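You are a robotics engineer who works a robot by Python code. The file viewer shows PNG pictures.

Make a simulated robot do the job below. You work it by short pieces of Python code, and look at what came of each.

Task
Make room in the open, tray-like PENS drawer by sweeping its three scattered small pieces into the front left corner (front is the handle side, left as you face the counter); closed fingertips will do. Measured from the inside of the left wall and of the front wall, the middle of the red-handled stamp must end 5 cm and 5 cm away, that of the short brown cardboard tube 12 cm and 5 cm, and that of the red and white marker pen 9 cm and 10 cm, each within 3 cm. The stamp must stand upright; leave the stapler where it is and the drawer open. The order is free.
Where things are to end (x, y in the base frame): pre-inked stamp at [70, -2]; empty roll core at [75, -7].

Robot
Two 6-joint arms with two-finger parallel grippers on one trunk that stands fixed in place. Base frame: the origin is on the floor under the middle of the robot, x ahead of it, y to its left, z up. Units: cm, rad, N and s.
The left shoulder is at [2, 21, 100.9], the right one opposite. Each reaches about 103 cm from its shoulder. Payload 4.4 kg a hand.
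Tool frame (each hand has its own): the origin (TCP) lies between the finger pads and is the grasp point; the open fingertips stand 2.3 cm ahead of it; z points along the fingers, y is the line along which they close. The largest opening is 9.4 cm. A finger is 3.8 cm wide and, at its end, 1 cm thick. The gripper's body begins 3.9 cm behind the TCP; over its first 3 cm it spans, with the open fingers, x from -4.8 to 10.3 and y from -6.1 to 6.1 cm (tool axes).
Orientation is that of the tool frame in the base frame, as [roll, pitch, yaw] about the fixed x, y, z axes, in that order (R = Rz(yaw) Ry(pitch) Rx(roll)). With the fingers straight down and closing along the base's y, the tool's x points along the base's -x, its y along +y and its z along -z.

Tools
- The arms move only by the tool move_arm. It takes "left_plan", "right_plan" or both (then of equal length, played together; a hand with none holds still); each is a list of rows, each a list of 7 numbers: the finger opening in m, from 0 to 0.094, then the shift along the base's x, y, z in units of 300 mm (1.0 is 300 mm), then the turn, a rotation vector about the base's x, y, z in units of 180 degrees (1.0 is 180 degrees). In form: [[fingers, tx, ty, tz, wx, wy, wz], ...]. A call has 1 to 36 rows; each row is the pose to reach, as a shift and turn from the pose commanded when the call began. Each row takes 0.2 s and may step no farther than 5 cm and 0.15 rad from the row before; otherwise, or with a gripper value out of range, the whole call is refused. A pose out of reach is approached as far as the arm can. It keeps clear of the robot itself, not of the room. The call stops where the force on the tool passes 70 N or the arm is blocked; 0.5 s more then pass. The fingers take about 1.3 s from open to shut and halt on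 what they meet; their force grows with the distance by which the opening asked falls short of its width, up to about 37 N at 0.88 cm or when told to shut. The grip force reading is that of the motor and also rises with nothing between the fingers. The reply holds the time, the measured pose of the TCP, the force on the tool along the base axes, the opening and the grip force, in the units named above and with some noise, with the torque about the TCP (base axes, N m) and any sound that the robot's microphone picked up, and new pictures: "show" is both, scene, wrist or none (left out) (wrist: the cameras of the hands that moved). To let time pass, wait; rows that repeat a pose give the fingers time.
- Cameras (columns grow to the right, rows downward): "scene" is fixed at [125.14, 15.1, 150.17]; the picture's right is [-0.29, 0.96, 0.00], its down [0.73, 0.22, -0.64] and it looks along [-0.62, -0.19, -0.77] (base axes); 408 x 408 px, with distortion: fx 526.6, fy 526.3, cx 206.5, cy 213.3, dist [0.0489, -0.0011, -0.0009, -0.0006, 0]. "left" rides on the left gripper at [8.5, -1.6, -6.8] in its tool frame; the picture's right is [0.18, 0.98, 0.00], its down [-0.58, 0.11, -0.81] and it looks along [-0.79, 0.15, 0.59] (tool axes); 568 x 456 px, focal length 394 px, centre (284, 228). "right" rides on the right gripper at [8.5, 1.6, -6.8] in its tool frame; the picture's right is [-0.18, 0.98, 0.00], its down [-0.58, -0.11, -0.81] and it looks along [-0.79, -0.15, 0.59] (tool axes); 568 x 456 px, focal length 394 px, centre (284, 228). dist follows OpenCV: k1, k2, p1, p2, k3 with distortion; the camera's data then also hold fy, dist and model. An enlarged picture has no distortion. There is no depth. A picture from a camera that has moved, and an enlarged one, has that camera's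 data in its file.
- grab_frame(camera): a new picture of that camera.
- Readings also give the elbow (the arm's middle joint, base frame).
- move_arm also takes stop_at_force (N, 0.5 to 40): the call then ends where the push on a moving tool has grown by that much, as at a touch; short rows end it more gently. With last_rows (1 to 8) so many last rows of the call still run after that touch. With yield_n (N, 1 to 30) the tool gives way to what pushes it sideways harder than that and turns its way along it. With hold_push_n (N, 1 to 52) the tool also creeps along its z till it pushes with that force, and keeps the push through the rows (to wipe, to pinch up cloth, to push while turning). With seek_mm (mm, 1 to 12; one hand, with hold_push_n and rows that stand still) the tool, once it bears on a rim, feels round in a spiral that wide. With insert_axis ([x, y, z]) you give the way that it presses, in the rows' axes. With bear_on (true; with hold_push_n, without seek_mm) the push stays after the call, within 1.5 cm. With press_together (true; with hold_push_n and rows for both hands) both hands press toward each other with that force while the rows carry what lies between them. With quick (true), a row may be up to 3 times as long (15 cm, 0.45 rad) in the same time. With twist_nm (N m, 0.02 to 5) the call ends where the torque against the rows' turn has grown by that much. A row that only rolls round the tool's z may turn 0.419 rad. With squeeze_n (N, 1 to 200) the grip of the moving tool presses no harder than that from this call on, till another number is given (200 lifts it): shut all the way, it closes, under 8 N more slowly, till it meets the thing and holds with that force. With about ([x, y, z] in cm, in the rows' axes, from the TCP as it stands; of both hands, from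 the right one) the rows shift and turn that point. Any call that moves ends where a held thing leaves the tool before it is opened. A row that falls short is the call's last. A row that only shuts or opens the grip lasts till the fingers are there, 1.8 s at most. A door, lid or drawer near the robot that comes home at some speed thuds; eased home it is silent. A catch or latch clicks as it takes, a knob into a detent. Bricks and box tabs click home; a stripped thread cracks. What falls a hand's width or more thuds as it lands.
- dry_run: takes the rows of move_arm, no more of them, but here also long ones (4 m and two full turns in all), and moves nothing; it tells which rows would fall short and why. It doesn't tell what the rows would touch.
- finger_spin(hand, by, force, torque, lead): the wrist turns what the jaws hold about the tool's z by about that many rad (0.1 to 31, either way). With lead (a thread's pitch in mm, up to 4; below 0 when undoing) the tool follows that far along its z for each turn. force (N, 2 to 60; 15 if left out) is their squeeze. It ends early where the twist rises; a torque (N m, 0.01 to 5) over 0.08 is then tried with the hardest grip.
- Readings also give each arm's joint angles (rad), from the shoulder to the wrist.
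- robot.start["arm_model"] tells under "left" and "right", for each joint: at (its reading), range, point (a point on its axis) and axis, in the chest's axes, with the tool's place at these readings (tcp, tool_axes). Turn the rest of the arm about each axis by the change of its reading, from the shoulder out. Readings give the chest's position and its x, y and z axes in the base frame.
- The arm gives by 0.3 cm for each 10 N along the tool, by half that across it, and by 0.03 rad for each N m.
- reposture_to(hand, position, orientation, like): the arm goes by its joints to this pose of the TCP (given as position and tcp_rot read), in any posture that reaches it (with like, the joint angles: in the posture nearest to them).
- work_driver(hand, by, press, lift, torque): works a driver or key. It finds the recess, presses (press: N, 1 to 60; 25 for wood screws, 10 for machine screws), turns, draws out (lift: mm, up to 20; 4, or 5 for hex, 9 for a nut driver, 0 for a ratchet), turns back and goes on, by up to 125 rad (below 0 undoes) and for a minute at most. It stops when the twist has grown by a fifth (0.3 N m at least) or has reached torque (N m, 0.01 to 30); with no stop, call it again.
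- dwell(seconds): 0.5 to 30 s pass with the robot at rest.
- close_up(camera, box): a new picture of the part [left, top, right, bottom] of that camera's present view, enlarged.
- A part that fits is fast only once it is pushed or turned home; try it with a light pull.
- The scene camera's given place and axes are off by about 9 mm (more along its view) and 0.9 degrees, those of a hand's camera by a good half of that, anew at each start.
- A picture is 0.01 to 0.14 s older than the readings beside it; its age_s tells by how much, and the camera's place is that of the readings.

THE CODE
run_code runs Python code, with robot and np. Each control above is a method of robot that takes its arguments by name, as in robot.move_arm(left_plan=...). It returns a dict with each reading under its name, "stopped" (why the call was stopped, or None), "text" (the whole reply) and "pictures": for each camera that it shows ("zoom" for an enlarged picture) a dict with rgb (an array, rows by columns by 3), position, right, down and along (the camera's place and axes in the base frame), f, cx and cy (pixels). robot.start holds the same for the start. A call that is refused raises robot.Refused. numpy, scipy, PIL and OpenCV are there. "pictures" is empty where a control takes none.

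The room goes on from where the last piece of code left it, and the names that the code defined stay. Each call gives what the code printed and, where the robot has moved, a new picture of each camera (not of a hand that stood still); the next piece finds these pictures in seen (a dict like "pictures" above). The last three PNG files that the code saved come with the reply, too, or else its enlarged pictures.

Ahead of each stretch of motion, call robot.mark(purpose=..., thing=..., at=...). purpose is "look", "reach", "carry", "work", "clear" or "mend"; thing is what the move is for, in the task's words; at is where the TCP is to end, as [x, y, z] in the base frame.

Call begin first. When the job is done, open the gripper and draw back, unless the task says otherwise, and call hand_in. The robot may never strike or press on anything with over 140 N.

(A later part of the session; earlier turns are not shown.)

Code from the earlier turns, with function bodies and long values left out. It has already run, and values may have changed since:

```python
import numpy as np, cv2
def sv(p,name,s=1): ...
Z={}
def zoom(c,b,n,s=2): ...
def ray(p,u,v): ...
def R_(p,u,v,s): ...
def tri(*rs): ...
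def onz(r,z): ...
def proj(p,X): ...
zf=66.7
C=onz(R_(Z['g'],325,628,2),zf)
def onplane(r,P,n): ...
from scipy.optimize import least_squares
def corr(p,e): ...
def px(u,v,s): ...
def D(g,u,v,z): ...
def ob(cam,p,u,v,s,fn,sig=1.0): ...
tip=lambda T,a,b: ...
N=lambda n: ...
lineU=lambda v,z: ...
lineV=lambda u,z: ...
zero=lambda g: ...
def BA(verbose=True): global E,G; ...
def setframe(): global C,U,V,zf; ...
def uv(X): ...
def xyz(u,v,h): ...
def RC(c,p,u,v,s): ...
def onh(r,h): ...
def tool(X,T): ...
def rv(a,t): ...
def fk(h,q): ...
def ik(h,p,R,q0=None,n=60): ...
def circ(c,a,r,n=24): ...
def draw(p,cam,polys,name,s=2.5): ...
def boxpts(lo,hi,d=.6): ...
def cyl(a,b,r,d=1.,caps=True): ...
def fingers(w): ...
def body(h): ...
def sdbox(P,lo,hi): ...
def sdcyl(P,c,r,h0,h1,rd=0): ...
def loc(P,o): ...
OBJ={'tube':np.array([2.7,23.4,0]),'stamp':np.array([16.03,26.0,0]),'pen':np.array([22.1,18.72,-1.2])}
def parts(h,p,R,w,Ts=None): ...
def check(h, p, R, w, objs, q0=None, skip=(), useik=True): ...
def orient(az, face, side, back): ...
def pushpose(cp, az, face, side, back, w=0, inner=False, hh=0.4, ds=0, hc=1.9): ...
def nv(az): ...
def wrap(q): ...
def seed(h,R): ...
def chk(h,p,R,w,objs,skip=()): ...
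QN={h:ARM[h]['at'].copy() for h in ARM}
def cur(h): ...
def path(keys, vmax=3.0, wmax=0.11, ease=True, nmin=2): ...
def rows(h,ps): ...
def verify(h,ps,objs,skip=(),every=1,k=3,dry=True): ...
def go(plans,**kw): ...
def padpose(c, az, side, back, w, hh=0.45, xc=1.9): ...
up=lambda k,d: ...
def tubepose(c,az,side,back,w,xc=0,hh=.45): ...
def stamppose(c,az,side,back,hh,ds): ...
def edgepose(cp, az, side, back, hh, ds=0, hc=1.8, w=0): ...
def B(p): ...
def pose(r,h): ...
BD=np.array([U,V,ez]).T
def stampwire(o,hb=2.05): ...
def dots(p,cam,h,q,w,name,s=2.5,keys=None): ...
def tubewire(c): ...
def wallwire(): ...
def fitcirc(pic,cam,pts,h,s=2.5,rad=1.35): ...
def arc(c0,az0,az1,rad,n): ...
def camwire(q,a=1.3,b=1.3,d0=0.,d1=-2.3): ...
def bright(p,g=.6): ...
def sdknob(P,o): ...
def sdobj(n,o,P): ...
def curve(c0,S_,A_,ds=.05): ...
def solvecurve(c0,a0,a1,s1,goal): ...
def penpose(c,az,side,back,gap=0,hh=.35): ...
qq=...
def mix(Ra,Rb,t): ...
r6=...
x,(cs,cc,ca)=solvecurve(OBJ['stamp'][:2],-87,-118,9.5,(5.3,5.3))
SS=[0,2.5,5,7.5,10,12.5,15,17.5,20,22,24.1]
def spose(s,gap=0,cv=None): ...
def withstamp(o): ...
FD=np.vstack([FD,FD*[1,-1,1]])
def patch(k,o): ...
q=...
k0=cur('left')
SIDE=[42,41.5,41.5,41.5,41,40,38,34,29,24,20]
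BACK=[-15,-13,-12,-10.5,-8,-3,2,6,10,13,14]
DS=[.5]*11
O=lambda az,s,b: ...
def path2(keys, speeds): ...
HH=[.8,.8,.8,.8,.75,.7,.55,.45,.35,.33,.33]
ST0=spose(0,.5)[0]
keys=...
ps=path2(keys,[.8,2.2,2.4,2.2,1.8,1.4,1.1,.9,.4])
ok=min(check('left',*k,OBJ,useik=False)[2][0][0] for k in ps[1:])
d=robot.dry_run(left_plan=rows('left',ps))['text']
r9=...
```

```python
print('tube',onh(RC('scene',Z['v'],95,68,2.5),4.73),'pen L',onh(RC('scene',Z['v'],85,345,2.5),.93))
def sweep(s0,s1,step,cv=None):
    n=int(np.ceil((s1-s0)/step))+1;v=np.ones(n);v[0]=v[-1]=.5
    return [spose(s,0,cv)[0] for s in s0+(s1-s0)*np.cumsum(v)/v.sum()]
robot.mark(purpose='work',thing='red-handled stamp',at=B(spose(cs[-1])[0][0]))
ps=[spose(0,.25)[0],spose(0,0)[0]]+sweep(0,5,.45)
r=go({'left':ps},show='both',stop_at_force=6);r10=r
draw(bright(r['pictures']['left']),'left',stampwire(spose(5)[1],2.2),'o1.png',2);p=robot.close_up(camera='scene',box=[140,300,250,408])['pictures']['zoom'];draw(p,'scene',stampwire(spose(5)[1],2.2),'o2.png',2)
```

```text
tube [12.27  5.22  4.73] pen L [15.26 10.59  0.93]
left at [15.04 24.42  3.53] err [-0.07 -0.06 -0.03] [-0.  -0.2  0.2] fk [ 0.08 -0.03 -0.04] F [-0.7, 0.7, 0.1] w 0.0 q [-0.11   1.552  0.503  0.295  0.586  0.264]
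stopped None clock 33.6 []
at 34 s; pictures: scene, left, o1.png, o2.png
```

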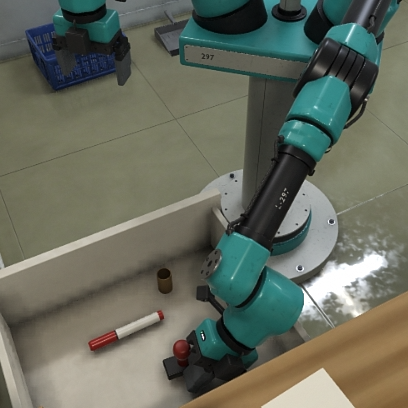

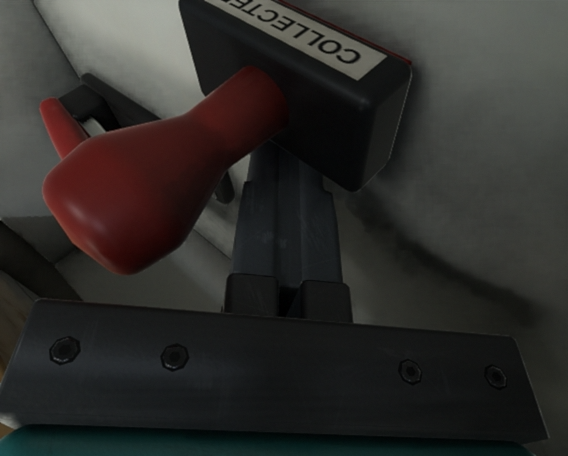

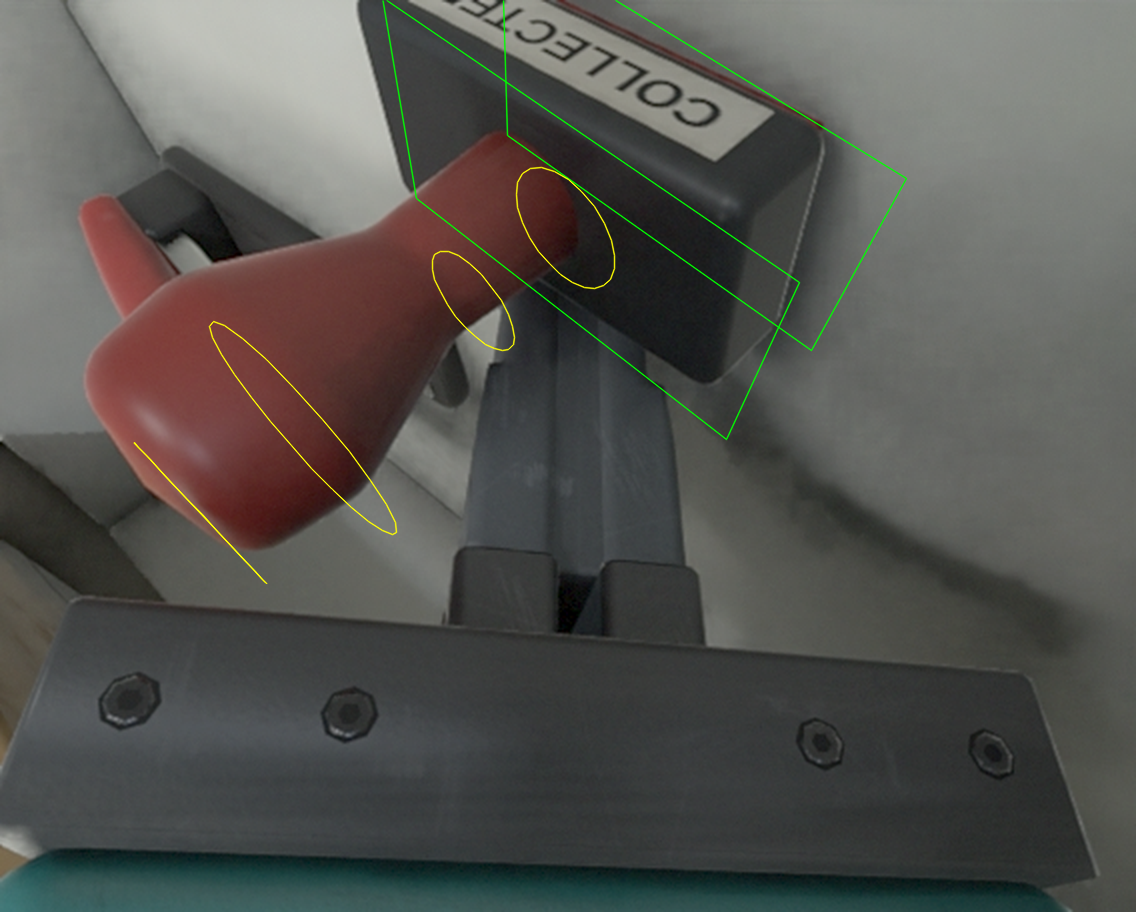

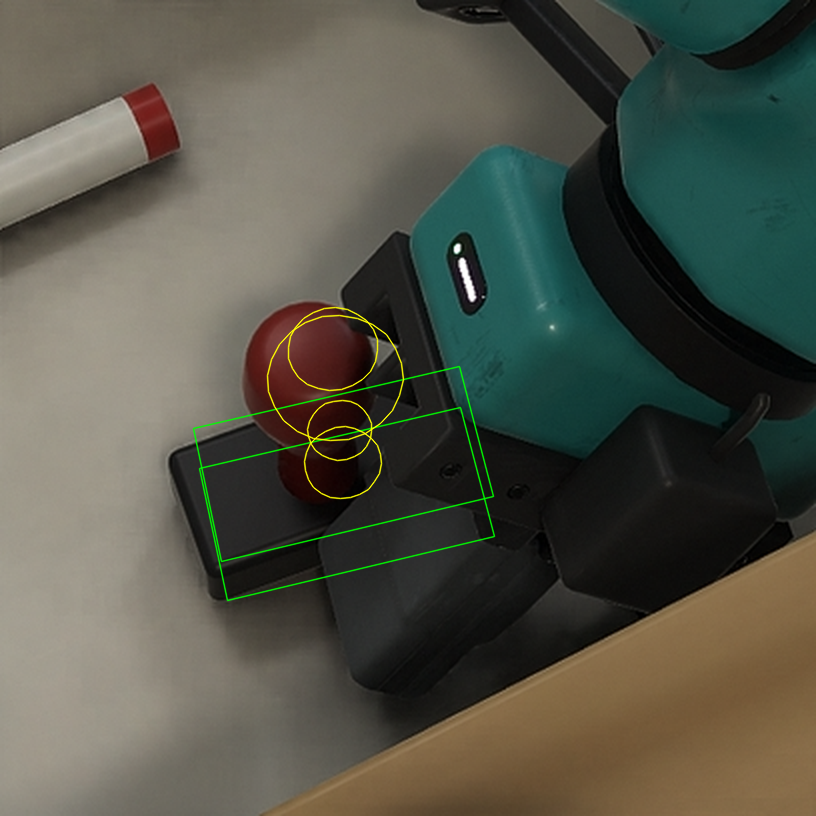

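```python
def fitstamp(obs,o0):
    def f(o):
        a=np.radians(o[2]);M=np.array([[np.cos(a),-np.sin(a)],[np.sin(a),np.cos(a)]]);e=[]
        for cam,pic,u,v,s,X in obs: e+=list(onh2(RC(cam,pic,u,v,s),X[2])-(o[:2]+M@X[:2]))
        return np.array(e)
    s=least_squares(f,o0);return s.x.round(2),s.fun.round(2)
def onh2(r,h): o,d=r;X=o+d*(zf+h-o[2])/d[2];return (BD.T@(X-C))[:2]
p9=r9['pictures']['left'];p10=r10['pictures']['left']
print('lA,lB from r9',[uv(tri(RC('left',p9,*a,2),RC('left',Z['r'],*b,2),RC('left',r6['pictures']['left'],*c,2.5))[0]) for a,b,c in [((765,211),(592,184),(1266,841)),((822,155),(606,128),(1303,773))]])
for pic,pts,base in ((p9,[(765,211),(480,0)],None),(p10,[(716,161),(410,0)],None)):
    a,b=[onh2(RC('left',pic,*x,2),1.8) for x in pts];ang=np.degrees(np.arctan2(*(b-a)[::-1]));c=a+2.5*nv(ang)+1.62*nv(ang+90);print(a.round(2),ang.round(1),c.round(2))
print('scene corners',onh(RC('scene',p,172,452,2),2.1),onh(RC('scene',p,213,572,2),2.1),onh(RC('scene',p,310,375,2),6.6))
oS=np.r_[c,ang];k=cur('left')
print(patch(k,oS));print(check('left',*k,withstamp(oS),q0=QN['left'])[2][:6])
F=FD@k[1].T+k[0];print('cyl',sdcyl(F,oS,1.47,2,7.7).min())
z=robot.close_up(camera='left',box=[190,80,380,230])['pictures']['zoom'];sv(bright(z,.45),'o1.png',2)
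z=robot.close_up(camera='scene',box=[155,335,215,395])['pictures']['zoom'];sv(bright(z,.5),'o2.png',2)
```

```text
lA,lB from r9 [array([13.62, 24.49,  1.77]), array([13.65, 24.53,  0.69])]
[13.66 24.61] -0.9 [16.19 26.19]
[13.56 19.58] -6.9 [16.23 20.89]
scene corners [18.81 19.06  2.1 ] [19.16 22.01  2.1 ] [16.09 20.93  6.6 ]
[0.07 0.39 1.59 1.9  2.  ]
[(0.01, 'f-', 'stamp'), (0.11, 'f+', 'stamp'), (0.63, 'f-', 'knob'), (0.95, 'w5', 'Lwall'), (0.97, 'f+', 'knob'), (1.05, 'rail', 'knob')]
cyl -0.05662207877502512
at 34 s; pictures: o1.png, o2.png
```

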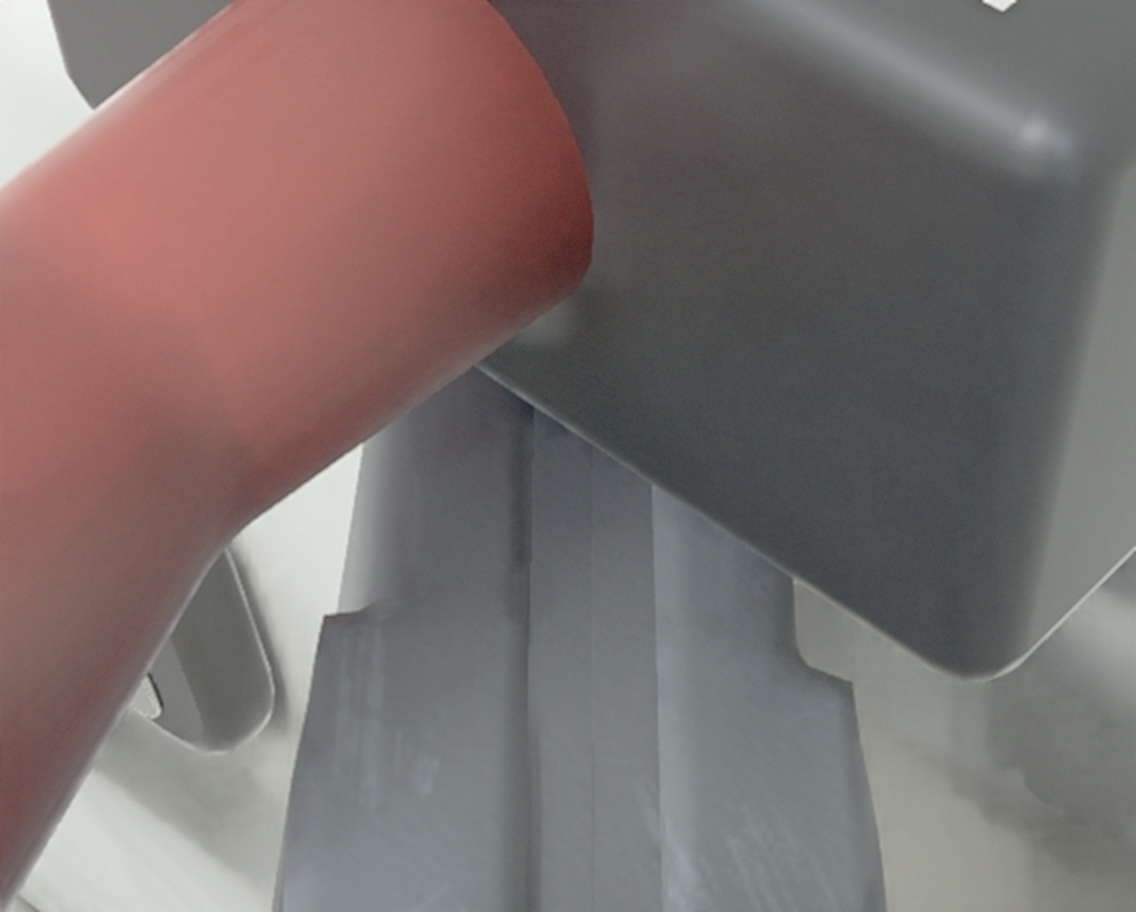

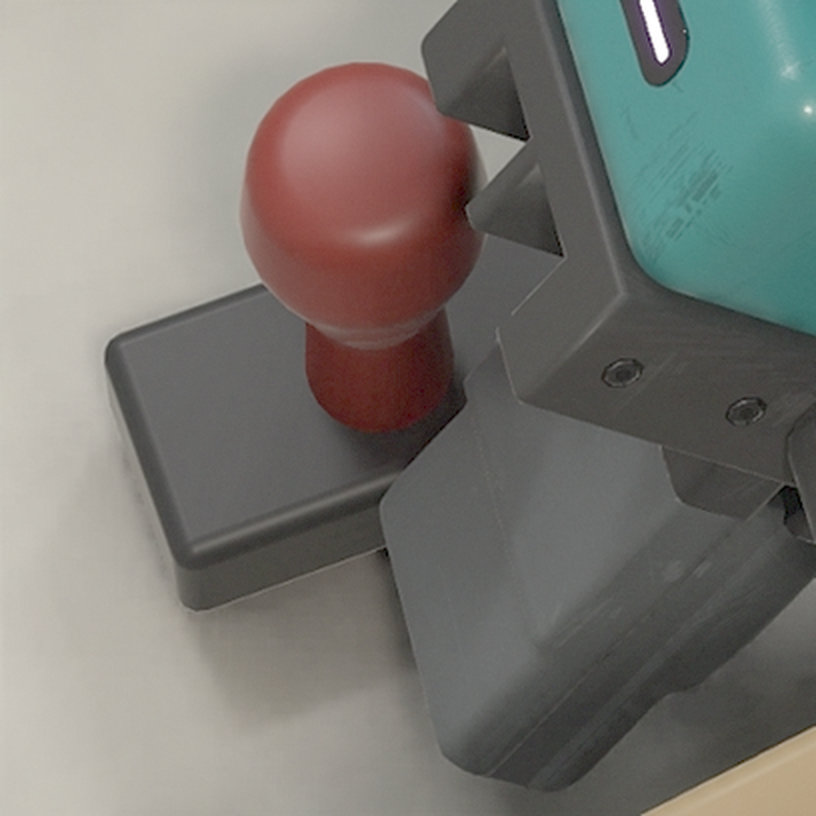

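```python
oS=np.array([16.16,20.88,-6.9])
x,(cs,cc,ca)=solvecurve(oS[:2],-98,-125,7,(5.3,5.3));print(x)
L_=cs[-1]
SS=[0,2,4,6,8,10,12,14,16,18,L_]
SIDE=[41.5,41.5,41.5,41,40.5,39.5,37,33,28,23,20]
BACK=[-7,-7,-7,-6.5,-3.5,0,4,8,11,13,14]
HH=[.7,.7,.7,.65,.6,.5,.45,.4,.35,.33,.33]
DS=[.55]*11
q=QN['left']
def stampclear(o):
    a=np.radians(o[2]);M=np.array([[np.cos(a),-np.sin(a)],[np.sin(a),np.cos(a)]]);P=boxpts([-3.05,-1.6,1],[3.05,1.6,1],.2);P[:,:2]=P[:,:2]@M.T+o[:2]
    return [round(float(sdobj(n,OBJ[n],P).min()),1) for n in('pen','tube')]
OBJ['pen']=np.array([22.0,10.58,0]);OBJ['tube']=np.array([12.3,5.25,0])
for s in SS:
    k,o=spose(s);q,err,c=check('left',*k,withstamp(o),q0=q,skip=['stamp']);print(round(s,1),o.round(1),k[0].round(1),q.round(2),round(err,2),stampclear(o),' '.join('%s/%s %.1f'%(a,b,c) for c,a,b in c[:5]))
print(cur('left')[0])
```

```text
[  19.38286733 -139.68976702]
0 [16.2 20.9 -8. ] [15.4 24.4  3.3] [-0.11  1.57  0.46  0.26  0.62  0.43] 0.0 [7.3, 13.1] f-/knob 0.5 rail/knob 0.7 f+/knob 0.8 w5/Lwall 1.1 neck/Lwall 2.5
2 [ 15.8  18.9 -15.7] [15.4 22.5  3.3] [-0.12  1.57  0.45  0.33  0.7   0.27] 0.0 [5.0, 11.1] f-/knob 0.5 rail/knob 0.7 f+/knob 0.8 w5/Lwall 1.2 neck/Lwall 2.7
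4 [ 15.1  17.  -23.4] [15.2 20.6  3.3] [-0.12  1.57  0.45  0.38  0.79  0.14] 0.0 [2.8, 9.0] f-/knob 0.5 rail/knob 0.7 f+/knob 0.8 w5/Lwall 1.4 teal/knob 2.7
6 [ 14.2  15.3 -31.1] [14.8 18.8  3.3] [-0.12  1.57  0.45  0.4   0.88  0.04] 0.0 [0.7, 6.6] f-/knob 0.5 rail/knob 0.6 f+/knob 0.8 w5/Lwall 1.6 teal/knob 2.6
8 [ 13.   13.6 -36.2] [14.1 17.1  3.1] [-0.13  1.57  0.45  0.4   0.98  0.01] 0.0 [-0.0, 4.4] f-/knob 0.6 rail/knob 0.6 f+/knob 0.8 w5/Lwall 1.7 cam/Lwall 2.6
10 [ 11.8  12.  -38.6] [13.1 15.5  2.9] [-0.13  1.55  0.52  0.39  1.01  0.01] 0.0 [0.0, 2.4] rail/knob 0.7 f-/knob 0.7 f+/knob 0.8 w5/Lwall 1.7 cam/Lwall 1.8
12 [ 10.6  10.5 -40.9] [12.1 14.   3. ] [-0.15  1.53  0.56  0.34  1.06  0.05] 0.0 [1.3, 0.7] f+/knob 0.8 f-/knob 0.8 rail/knob 0.9 cam/Lwall 1.6 f-/pen 1.8
14 [  9.2   9.  -43.3] [11.2 12.4  3.1] [-0.17  1.52  0.6   0.27  1.12  0.11] 0.0 [3.1, 0.4] f+/knob 0.9 f-/knob 0.9 rail/knob 1.2 cam/Lwall 1.5 f-/pen 1.5
16 [  7.8   7.6 -45.7] [10.1 10.8  3.2] [-0.2   1.5   0.66  0.19  1.15  0.15] 0.0 [5.2, 0.4] f+/knob 0.9 f-/knob 0.9 rail/knob 1.3 cam/Lwall 1.6 f-/tube 2.1
18 [  6.4   6.2 -48. ] [9.  9.3 3.2] [-0.22  1.47  0.75  0.1   1.15  0.18] 0.0 [7.3, 1.4] f+/knob 0.9 f-/knob 0.9 cam/Lwall 1.3 rail/knob 1.4 f-/tube 2.0
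19.4 [  5.3   5.3 -49.7] [8.1 8.3 3.2] [-0.24  1.45  0.81  0.05  1.14  0.2 ] 0.0 [8.7, 2.6] cam/Lwall 0.9 f+/knob 0.9 f-/knob 0.9 rail/knob 1.4 cam/front 1.9
[15.11422285 24.4758927   3.56053469]
at 34 s; pictures: none, as the robot has not moved
```

```python
def solvecurve2(c0,S_,A_,goal):
    def f(x):
        s=np.linspace(0,x[0],400);a=np.radians(np.interp(s,list(S_)+[x[0]],list(A_)+[x[1]]));return np.array(c0)+[np.trapezoid(np.cos(a),s),np.trapezoid(np.sin(a),s)]-goal
    x=least_squares(f,[max(S_)+8,-130]).x;return x,curve(c0,list(S_)+[x[0]],list(A_)+[x[1]])
x,(cs,cc,ca)=solvecurve2(oS[:2],[0,6.5,9],[-99,-131,-135],(5.3,5.3));print(x)
L_=cs[-1]
SS=[0,2,4,6,8,10,12,14,16,18,L_]
SIDE=[42.5,42.5,42.5,42,41,39,35,30,25,20,17]
BACK=[-7,-7,-7,-6.5,-3.5,0,4,8,11,13,14]
HH=[.7,.7,.7,.7,.65,.55,.45,.4,.35,.33,.33]
DS=[.4]*11
q=QN['left']
for i,s in enumerate(SS):
    while True:
        k,o=spose(s);qq,err=ik('left',C+BD@k[0],BD@k[1],q)
        if err<.02 and qq[2]>.42:break
        BACK[i]-=.5
    q,err,c=check('left',*k,withstamp(o),q0=qq,skip=['stamp']);print(round(s,1),BACK[i],o.round(1),k[0].round(1),q.round(2),round(err,2),stampclear(o),' '.join('%s/%s %.1f'%(a,b,c) for c,a,b in c[:5]))
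```

```text
[  19.24196082 -123.14340231]
0 -7 [16.2 20.9 -9. ] [15.5 24.4  3.3] [-0.11  1.59  0.43  0.29  0.64  0.39] 0.0 [7.2, 13.1] f-/knob 0.4 rail/knob 0.7 f+/knob 0.8 w5/Lwall 0.9 neck/Lwall 2.4
2 -9.5 [ 15.7  18.9 -18.8] [15.6 22.4  3.4] [-0.11  1.58  0.43  0.36  0.71  0.18] 0.0 [4.9, 11.1] f-/knob 0.4 rail/knob 0.6 f+/knob 0.8 w5/Lwall 1.0 neck/Lwall 2.5
4 -11.0 [ 14.9  17.1 -28.7] [15.4 20.5  3.4] [-0.11  1.58  0.42  0.42  0.81 -0.  ] 0.0 [2.7, 8.7] f-/knob 0.3 rail/knob 0.6 f+/knob 0.8 w5/Lwall 1.1 neck/Lwall 2.5
6 -12.5 [ 13.8  15.4 -38.5] [14.9 18.7  3.5] [-0.12  1.58  0.43  0.44  0.91 -0.16] 0.0 [0.7, 6.2] f-/knob 0.3 rail/knob 0.5 f+/knob 0.7 w5/Lwall 1.3 cam/Lwall 2.5
8 -8.5 [ 12.5  13.9 -43.4] [13.9 17.1  3.3] [-0.12  1.58  0.42  0.42  1.01 -0.15] 0.0 [0.6, 4.2] f-/knob 0.4 rail/knob 0.5 f+/knob 0.8 w5/Lwall 1.6 cam/Lwall 1.7
10 -1.0 [ 11.1  12.5 -43.8] [12.7 15.7  3. ] [-0.13  1.58  0.43  0.37  1.1  -0.05] 0.0 [0.9, 2.6] rail/knob 0.5 f-/knob 0.6 f+/knob 0.8 cam/Lwall 1.2 w5/Lwall 2.0
12 4 [  9.7  11.  -41.5] [11.5 14.4  3.1] [-0.15  1.52  0.58  0.31  1.06  0.06] 0.0 [2.2, 1.6] rail/knob 0.7 f-/knob 0.8 f+/knob 0.8 cam/Lwall 1.3 teal/Lwall 2.4
14 8 [  8.4   9.5 -39.2] [10.3 12.9  3.2] [-0.17  1.47  0.7   0.23  1.03  0.18] 0.0 [3.5, 1.3] f+/knob 0.9 f-/knob 0.9 rail/knob 1.0 cam/Lwall 1.4 teal/Lwall 1.8
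16 11 [  7.2   7.9 -36.9] [ 9.2 11.4  3.2] [-0.2   1.44  0.8   0.15  1.01  0.29] 0.0 [5.2, 1.3] f+/knob 0.9 f-/knob 0.9 rail/knob 1.1 teal/Lwall 1.3 cam/Lwall 1.8
18 13 [  6.    6.3 -34.6] [7.9 9.8 3.2] [-0.22  1.4   0.9   0.08  0.99  0.39] 0.0 [6.9, 1.6] teal/Lwall 0.6 f+/knob 0.9 f-/knob 0.9 rail/knob 1.3 rail/Lwall 1.6
19.2 14 [  5.3   5.3 -33.2] [7.2 8.9 3.2] [-0.23  1.38  0.96  0.04  0.98  0.46] 0.0 [7.9, 2.2] teal/Lwall 0.3 cam/front 0.6 f+/knob 0.9 f-/knob 0.9 rail/Lwall 1.1
at 34 s; pictures: none, as the robot has not moved
```

```python
BACK=[-7.5,-9.5,-11.2,-12.5,-8.7,-1.5,4,8,11,13,14]
ps=[spose(0,.1)[0]]+sweep(0,4,.45)
d=robot.dry_run(left_plan=rows('left',ps))['text'];print(d)
def look(r,o,box):
    global pS
    draw(bright(r['pictures']['left']),'left',stampwire(o,2.2),'o1.png',2);pS=robot.close_up(camera='scene',box=box)['pictures']['zoom'];draw(bright(pS,.7),'scene',stampwire(o,2.2),'o2.png',2)
if 'every row' in d:
    r=go({'left':ps},show='both',stop_at_force=6);r11=r
    look(r,spose(4)[1],[130,290,230,390])
```

```text
every row is in reach
left at [15.38 20.69  3.33] err [-0.03  0.16 -0.1 ] [ 0.3 -0.1  0.2] fk [ 0.01 -0.14 -0.  ] F [0.1, 0.2, -0.1] w 0.0 q [-0.113  1.578  0.435  0.419  0.798 -0.009]
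stopped None clock 36.2 []
at 36 s; pictures: scene, left, o1.png, o2.png
```

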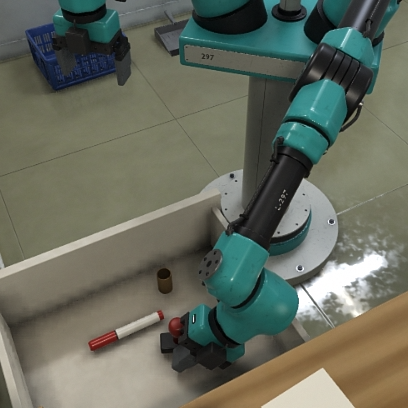

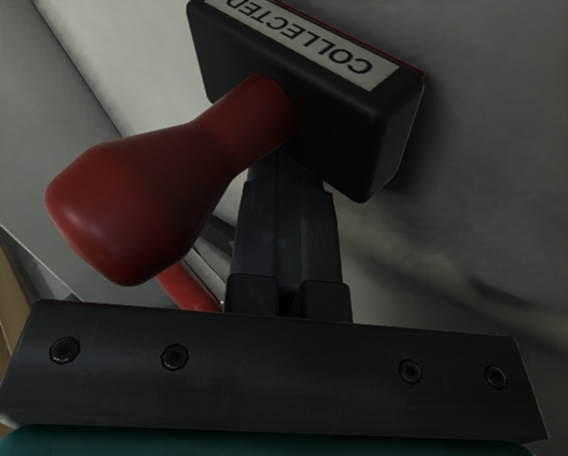

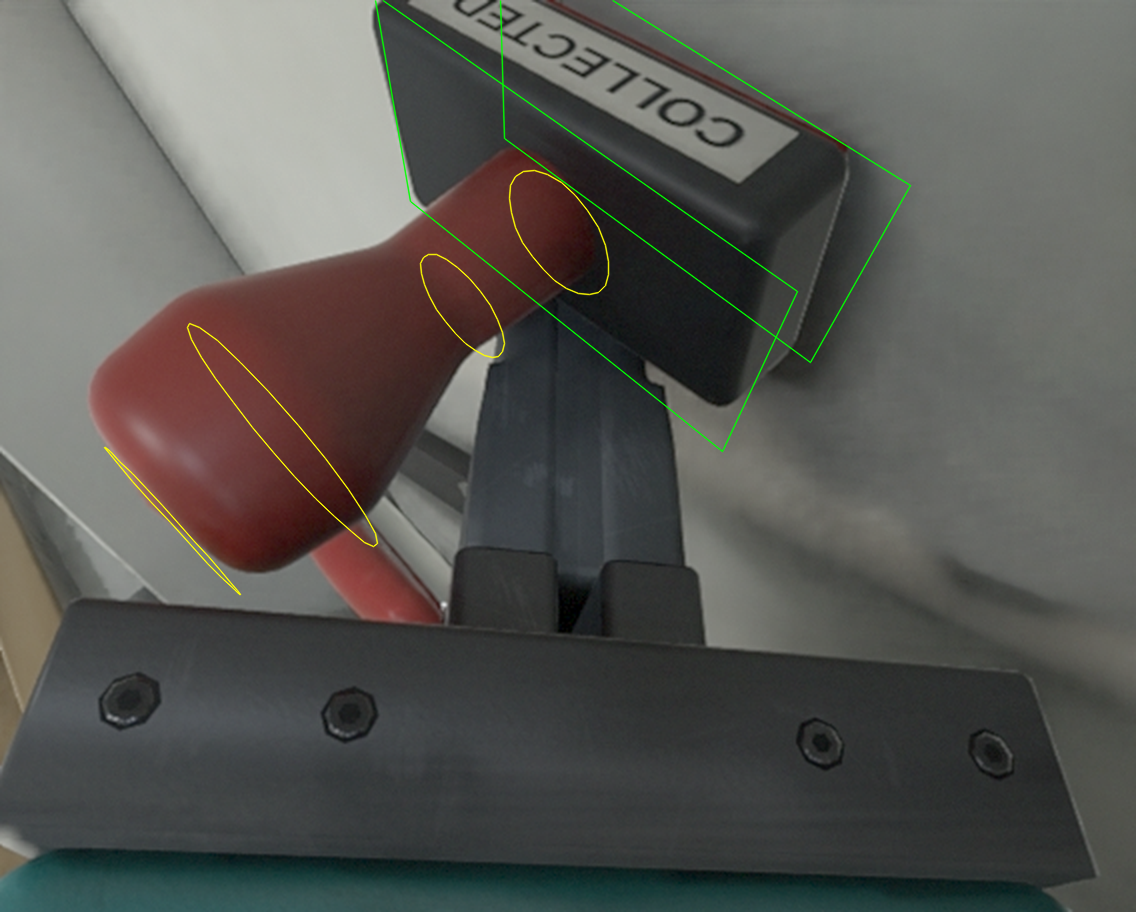

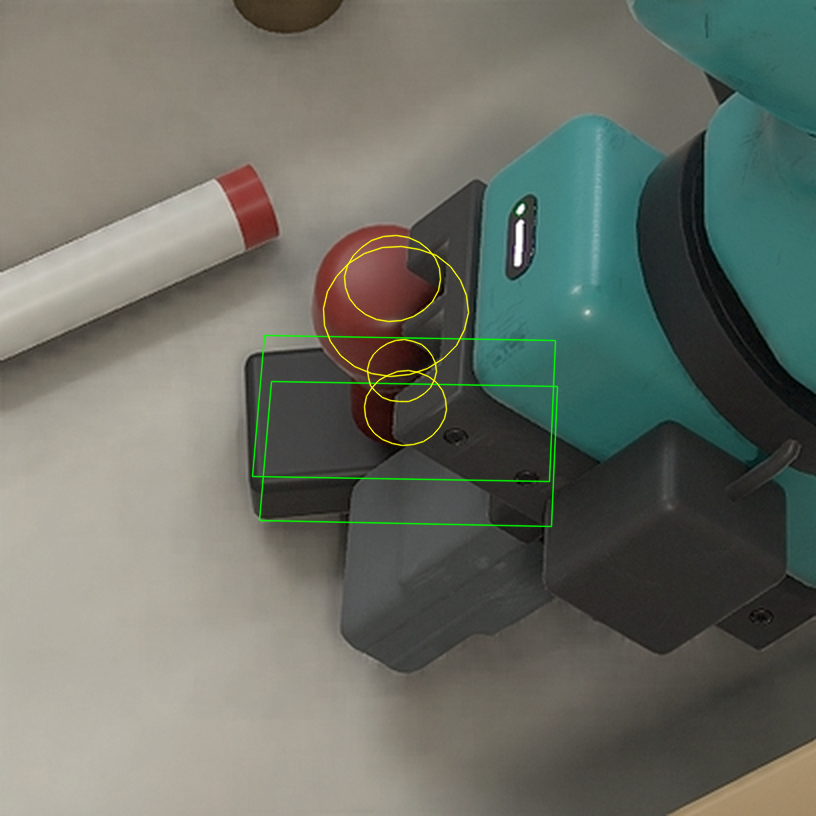

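```python
def stampfrom(pic,a,b):
    a,b=[onh2(RC('left',pic,*x,2),1.78) for x in (a,b)];ang=np.degrees(np.arctan2(*(b-a)[::-1]));return np.r_[a+2.42*nv(ang)+1.58*nv(ang+90),ang]
oS=stampfrom(r11['pictures']['left'],(739,183),(409,3));print(oS,patch(cur('left'),oS))
x,(cs,cc,ca)=solvecurve2(oS[:2],[0,3.5,6],[oS[2]-91,-133,-137],(5.3,5.3));print(x)
L_=cs[-1]
SS=[0,2,4,6,8,10,12,14,L_]
SIDE=[42.5,42,41,39,35,30,25,20,17]
BACK=[-11,-11,-7,-1,4,8,11,13,14]
HH=[.7,.7,.65,.55,.45,.4,.35,.33,.33]
DS=[.35]*9
LEAD=[4,4,3,1.5,0,0,0,0,0]
def spose(s,gap=0,cv=None):
    f=lambda A:np.interp(s,SS,A)
    c=np.array([np.interp(s,cs,cc[:,0]),np.interp(s,cs,cc[:,1])]);az=np.interp(s,cs,ca)
    return edgepose(c-(1.6+gap+.02*f(LEAD))*nv(az),az-f(LEAD),f(SIDE),f(BACK),f(HH),f(DS),hc=2.1),np.r_[c,az+90]
def fixback():
    q=QN['left']
    for i,s in enumerate(SS):
        while True:
            k,o=spose(s);qq,err=ik('left',C+BD@k[0],BD@k[1],q)
            if err<.02 and qq[2]>.41:break
            BACK[i]-=.5
        q,err,c=check('left',*k,withstamp(o),q0=qq,skip=['stamp']);print(round(s,1),BACK[i],o.round(1),k[0].round(1),q.round(2),round(err,2),stampclear(o),' '.join('%s/%s %.1f'%(a,b,c) for c,a,b in c[:5]))
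fixback();print(cur('left')[0])
```

```text
[ 15.11413046  16.92469328 -22.44175548] [0.6  0.92 1.56 1.89 2.  ]
[  15.28222055 -125.95752599]
0 -11 [ 15.1  16.9 -23.4] [15.6 20.5  3.4] [-0.12  1.57  0.44  0.42  0.78  0.01] 0.0 [2.7, 8.9] f-/knob 0.4 rail/knob 0.6 f+/knob 0.8 w5/Lwall 1.2 rail/floor 2.6
2 -13.0 [ 14.1  15.2 -34.6] [15.3 18.5  3.5] [-0.12  1.59  0.41  0.44  0.9  -0.16] 0.0 [0.5, 6.3] f-/knob 0.4 rail/knob 0.5 f+/knob 0.8 w5/Lwall 1.4 rail/floor 2.6
4 -12.5 [ 12.9  13.6 -43.8] [14.5 16.7  3.4] [-0.13  1.58  0.42  0.43  1.   -0.25] 0.0 [0.1, 4.0] f-/knob 0.3 rail/knob 0.4 f+/knob 0.8 w5/Lwall 1.8 cam/Lwall 1.8
6 -5.0 [ 11.4  12.2 -47. ] [13.3 15.3  3.2] [-0.14  1.59  0.41  0.37  1.1  -0.14] 0.0 [0.6, 2.3] rail/knob 0.3 f-/knob 0.5 f+/knob 0.8 cam/Lwall 1.4 f-/pen 1.9
8 4 [ 10.   10.8 -44.6] [12.  14.   3.1] [-0.16  1.56  0.49  0.3   1.14  0.04] 0.0 [1.9, 1.3] rail/knob 0.7 f-/knob 0.7 f+/knob 0.8 cam/Lwall 1.6 f-/pen 1.9
10 8 [  8.6   9.4 -42.2] [10.8 12.6  3.2] [-0.18  1.5   0.63  0.22  1.09  0.15] 0.0 [3.4, 1.1] f-/knob 0.9 f+/knob 0.9 rail/knob 1.0 cam/Lwall 1.6 f-/pen 2.1
12 11 [  7.3   7.9 -39.9] [ 9.6 11.2  3.2] [-0.2   1.46  0.75  0.15  1.06  0.25] 0.0 [5.2, 1.1] f+/knob 0.9 f-/knob 1.0 rail/knob 1.1 teal/Lwall 1.8 cam/Lwall 1.8
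14 13 [  6.1   6.3 -37.5] [8.2 9.7 3.2] [-0.22  1.42  0.87  0.08  1.02  0.36] 0.0 [6.9, 1.5] f+/knob 0.9 f-/knob 0.9 teal/Lwall 1.1 rail/knob 1.2 cam/Lwall 1.8
15.2 14 [  5.3   5.3 -36. ] [7.4 8.8 3.2] [-0.24  1.4   0.93  0.03  1.01  0.42] 0.0 [8.1, 2.2] teal/Lwall 0.7 cam/front 0.7 f+/knob 0.9 f-/knob 0.9 rail/knob 1.3
[15.40976814 20.53118213  3.42834796]
at 36 s; pictures: none, as the robot has not moved
```

```python
x,(cs,cc,ca)=solvecurve2(oS[:2],[0,3.5,6],[oS[2]-91-9,-141,-139],(5.4,5.4));print(x)
ca=ca+np.interp(cs,[0,3.5,6,8,cs[-1]],[9,10,4,0,-9])
L_=cs[-1];SS[-1]=L_;BACK=[-11,-11,-7,-1,4,8,11,13,14];DS=[.42]*9
fixback()
ps=sweep(0,5.5,.45);d=robot.dry_run(left_plan=rows('left',ps))['text'];print(d)
if 'every row' in d:
    r=go({'left':ps},show='both',stop_at_force=6);r12=r
    look(r,spose(5.5)[1],[130,260,240,370])
```

```text
[  15.21056065 -114.6638753 ]
0 -11 [ 15.1  16.9 -23.4] [15.5 20.5  3.4] [-0.12  1.57  0.45  0.42  0.78  0.01] 0.0 [2.7, 8.9] f-/knob 0.5 rail/knob 0.6 f+/knob 0.9 w5/Lwall 1.1 neck/Lwall 2.5
2 -11.5 [ 13.9  15.3 -33.5] [14.9 18.8  3.4] [-0.12  1.58  0.42  0.43  0.91 -0.13] 0.0 [0.7, 6.4] f-/knob 0.4 rail/knob 0.6 f+/knob 0.9 w5/Lwall 1.3 rail/floor 2.6
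4 -10.0 [ 12.4  14.  -41.8] [13.9 17.3  3.4] [-0.12  1.58  0.42  0.42  1.01 -0.19] 0.0 [0.7, 4.3] f-/knob 0.4 rail/knob 0.5 f+/knob 0.8 cam/Lwall 1.5 w5/Lwall 1.5
6 -3.0 [ 10.9  12.7 -45. ] [12.7 15.9  3.1] [-0.13  1.58  0.42  0.37  1.11 -0.1 ] 0.0 [1.1, 2.8] rail/knob 0.4 f-/knob 0.6 f+/knob 0.8 cam/Lwall 0.9 w5/Lwall 2.0
8 4 [  9.4  11.3 -43.7] [11.3 14.6  3.1] [-0.15  1.54  0.53  0.3   1.11  0.04] 0.0 [2.5, 2.0] rail/knob 0.8 f-/knob 0.8 f+/knob 0.8 cam/Lwall 1.0 teal/Lwall 2.5
10 8 [  8.1   9.8 -40.9] [10.1 13.2  3.2] [-0.17  1.48  0.67  0.22  1.07  0.15] 0.0 [3.8, 1.7] f+/knob 0.9 f-/knob 0.9 rail/knob 1.0 cam/Lwall 1.1 teal/Lwall 1.7
12 11 [  7.    8.2 -38.1] [ 9.  11.6  3.2] [-0.19  1.44  0.79  0.15  1.03  0.27] 0.0 [5.3, 1.6] f+/knob 0.9 f-/knob 0.9 rail/knob 1.1 teal/Lwall 1.2 cam/Lwall 1.6
14 13 [  5.9   6.5 -35.4] [ 7.9 10.   3.2] [-0.22  1.4   0.89  0.08  1.    0.38] 0.0 [6.9, 1.7] teal/Lwall 0.6 f+/knob 0.9 f-/knob 0.9 rail/knob 1.3 rail/Lwall 1.6
15.2 14 [  5.4   5.4 -33.7] [7.3 9.  3.2] [-0.23  1.39  0.95  0.04  0.98  0.45] 0.0 [7.9, 2.1] teal/Lwall 0.5 cam/front 0.7 f+/knob 0.9 f-/knob 0.9 rail/Lwall 1.2
every row is in reach
left at [13.01 16.24  3.19] err [ 0.03 -0.01  0.02] [-0.1 -0.5 -0.1] fk [0.06 0.02 0.12] F [-0.4, 0.2, 0.4] w 0.0 q [-0.126  1.581  0.421  0.386  1.086 -0.131]
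stopped None clock 39.3 []
at 39 s; pictures: scene, left, o1.png, o2.png
```

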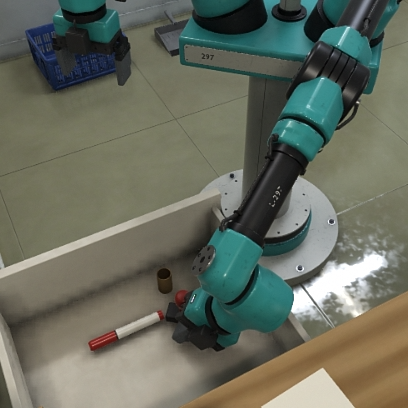

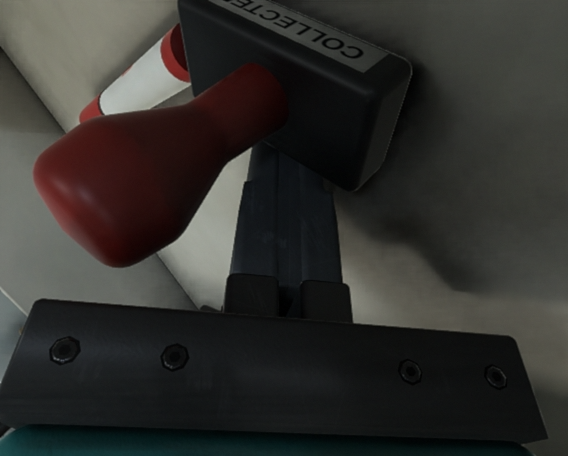

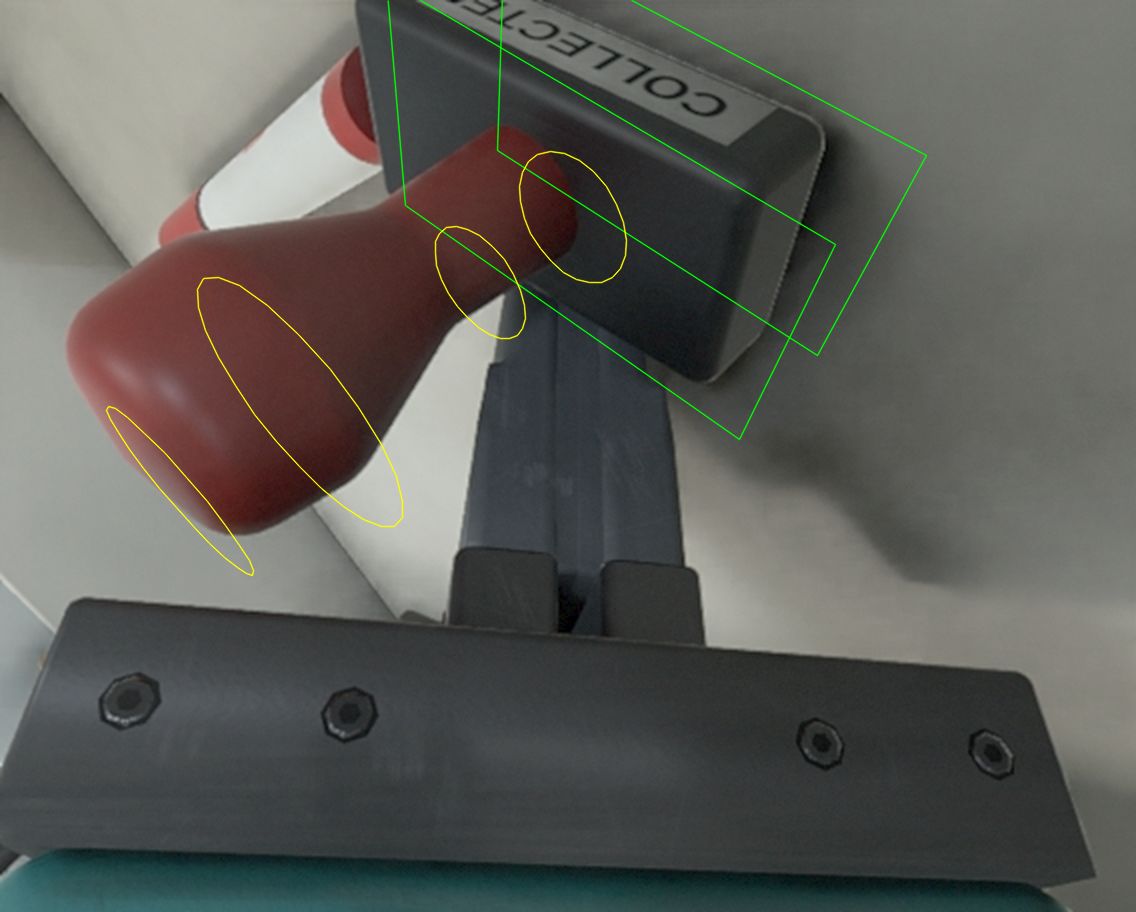

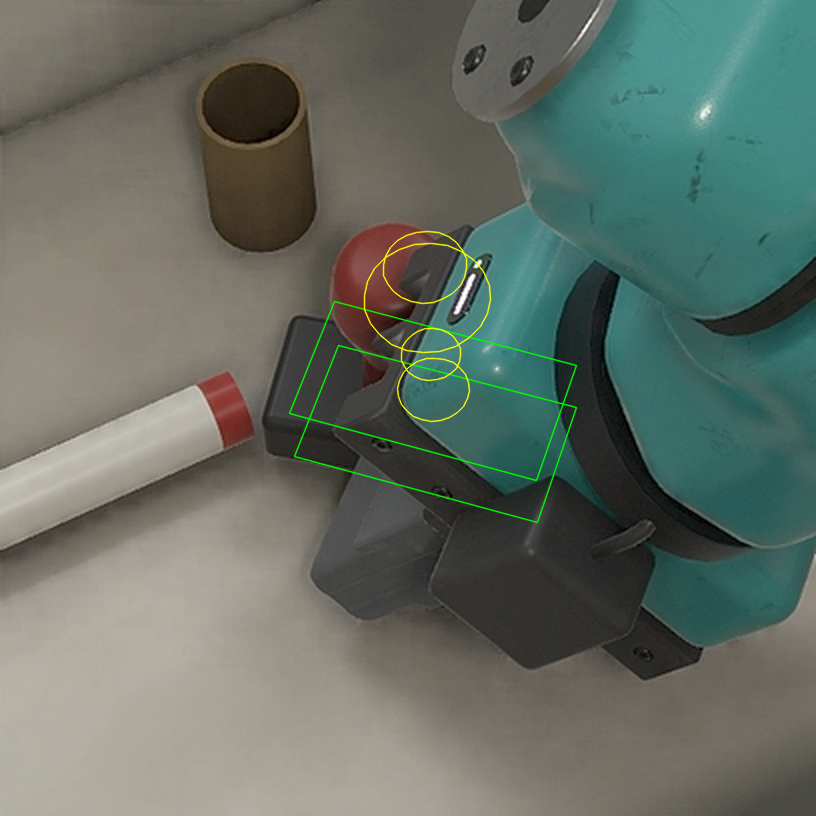

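```python
oS=stampfrom(r12['pictures']['left'],(731,146),(436,0));print(oS,patch(cur('left'),oS))
print('scene',onh(RC('scene',pS,294,319,2),2.1),onh(RC('scene',pS,264,417,2),2.1),'pen',onh(RC('scene',pS,241,405,2),.93))
x,(cs,cc,ca)=solvecurve2(oS[:2],[0,2,4.5],[oS[2]-91,-138,-138],(5.3,5.4));print(x)
L_=cs[-1]
SS=[0,1.5,3,4.5,6,8,L_]
SIDE=[39.5,38,35.5,32,28,22,17]
BACK=[-4,-1,3,7,10,13,15]
HH=[.55,.5,.45,.4,.35,.33,.33]
DS=[.55]*7
LEAD=[4,3,1.5,1,1,2,3]
fixback();print(cur('left')[0])
```

```text
[ 11.85796327  12.55747899 -40.7497773 ] [0.08 0.53 1.52 1.72 2.  ]
scene [13.37  9.72  2.1 ] [15.11 11.82  2.1 ] pen [15.26 10.61  0.93]
[   9.75350159 -119.92231446]
0 -5.0 [ 11.9  12.6 -41.7] [13.4 15.9  3.1] [-0.13  1.59  0.42  0.38  1.08 -0.12] 0.0 [0.2, 2.8] rail/knob 0.6 f-/knob 0.7 f+/knob 0.9 cam/Lwall 1.5 w5/Lwall 2.1
1.5 -2.0 [ 10.8  11.5 -46.4] [12.7 14.7  3. ] [-0.14  1.59  0.42  0.35  1.15 -0.11] 0.0 [1.2, 1.6] rail/knob 0.5 f-/knob 0.7 f+/knob 0.9 cam/Lwall 1.1 f-/pen 1.9
3 3 [  9.7  10.5 -48. ] [11.8 13.7  3. ] [-0.16  1.57  0.46  0.3   1.19 -0.04] 0.0 [2.3, 1.2] rail/knob 0.7 f-/knob 0.8 cam/Lwall 0.8 f+/knob 0.8 f-/pen 1.7
4.5 7 [  8.6   9.5 -48. ] [10.9 12.7  3.1] [-0.17  1.55  0.53  0.24  1.2   0.04] 0.0 [3.7, 1.2] cam/Lwall 0.7 f+/knob 0.9 f-/knob 0.9 rail/knob 1.0 f-/pen 1.8
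6 10 [  7.5   8.4 -42.8] [ 9.7 11.8  3.2] [-0.19  1.48  0.69  0.19  1.11  0.16] 0.0 [4.9, 1.2] f+/knob 0.9 f-/knob 0.9 cam/Lwall 1.1 rail/knob 1.2 teal/Lwall 1.9
8 13 [  6.3   6.9 -36. ] [ 8.3 10.4  3.2] [-0.21  1.42  0.84  0.11  1.04  0.32] 0.0 [6.4, 1.5] teal/Lwall 0.9 f+/knob 0.9 f-/knob 0.9 rail/knob 1.4 cam/Lwall 1.6
9.8 15 [  5.3   5.4 -29.9] [7.  9.2 3.2] [-0.23  1.39  0.94  0.05  1.    0.46] 0.0 [7.8, 2.2] teal/Lwall 0.2 rail/Lwall 0.9 f+/knob 0.9 f-/knob 0.9 cam/front 1.1
[12.97086231 16.24643858  3.1665651 ]
at 39 s; pictures: none, as the robot has not moved
```

```python
x,(cs,cc,ca)=solvecurve2(oS[:2],[0,1.5,3.5],[oS[2]-91,-136.5,-136.5],(5.2,5.5));print(x)
L_=cs[-1];SS[-1]=L_
SIDE=[39.5,37.5,34,30,26,20,15.5]
BACK=[-4,-1,3,7,10,13,15]
LEAD=[4,3,2,2,2,2,3]
fixback()
ps=sweep(0,5,.45);d=robot.dry_run(left_plan=rows('left',ps))['text'];print(d)
if 'every row' in d:
    r=go({'left':ps},show='both',stop_at_force=6);r13=r
    look(r,spose(5)[1],[140,240,250,350])
```

```text
[   9.71346706 -127.73891407]
0 -5.0 [ 11.9  12.6 -41.7] [13.4 15.9  3.1] [-0.13  1.59  0.42  0.38  1.08 -0.12] 0.0 [0.2, 2.8] rail/knob 0.6 f-/knob 0.7 f+/knob 0.9 cam/Lwall 1.5 w5/Lwall 2.1
1.5 -2.0 [ 10.8  11.5 -46.5] [12.7 14.7  3. ] [-0.14  1.59  0.42  0.34  1.15 -0.11] 0.0 [1.2, 1.6] rail/knob 0.5 f-/knob 0.7 f+/knob 0.9 cam/Lwall 1.2 f-/pen 1.9
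3 3 [  9.7  10.4 -46.5] [11.8 13.6  3. ] [-0.16  1.56  0.49  0.27  1.16 -0.01] 0.0 [2.3, 1.1] rail/knob 0.7 f-/knob 0.8 f+/knob 0.9 cam/Lwall 1.0 f-/pen 1.8
4.5 7 [  8.6   9.4 -45.1] [10.9 12.6  3.1] [-0.18  1.53  0.57  0.21  1.15  0.08] 0.0 [3.5, 1.1] f+/knob 0.9 f-/knob 0.9 rail/knob 1.0 cam/Lwall 1.0 f-/pen 1.9
6 10 [  7.6   8.3 -43. ] [ 9.9 11.6  3.2] [-0.2   1.49  0.67  0.15  1.13  0.17] 0.0 [4.8, 1.1] f+/knob 0.9 f-/knob 0.9 rail/knob 1.1 cam/Lwall 1.4 teal/Lwall 2.4
8 13 [  6.3   6.8 -40.2] [ 8.5 10.2  3.2] [-0.22  1.45  0.79  0.06  1.1   0.29] 0.0 [6.6, 1.4] f+/knob 0.9 f-/knob 0.9 rail/knob 1.3 cam/Lwall 1.6 teal/Lwall 1.7
9.7 15 [  5.2   5.5 -37.8] [7.4 9.  3.2] [-0.24  1.42  0.87  0.    1.1   0.37] 0.0 [8.1, 2.4] f+/knob 0.9 f-/knob 0.9 teal/Lwall 1.2 cam/front 1.3 cam/Lwall 1.5
every row is in reach
left at [10.67 12.23  3.18] err [ 0.11 -0.07  0.03] [ 0.1 -0.3 -0.1] fk [-0.1   0.14 -0.04] F [0.4, 0.7, -0.4] w 0.0 q [-0.185  1.515  0.607  0.188  1.143  0.105]
stopped None clock 42.4 []
at 42 s; pictures: scene, left, o1.png, o2.png
```

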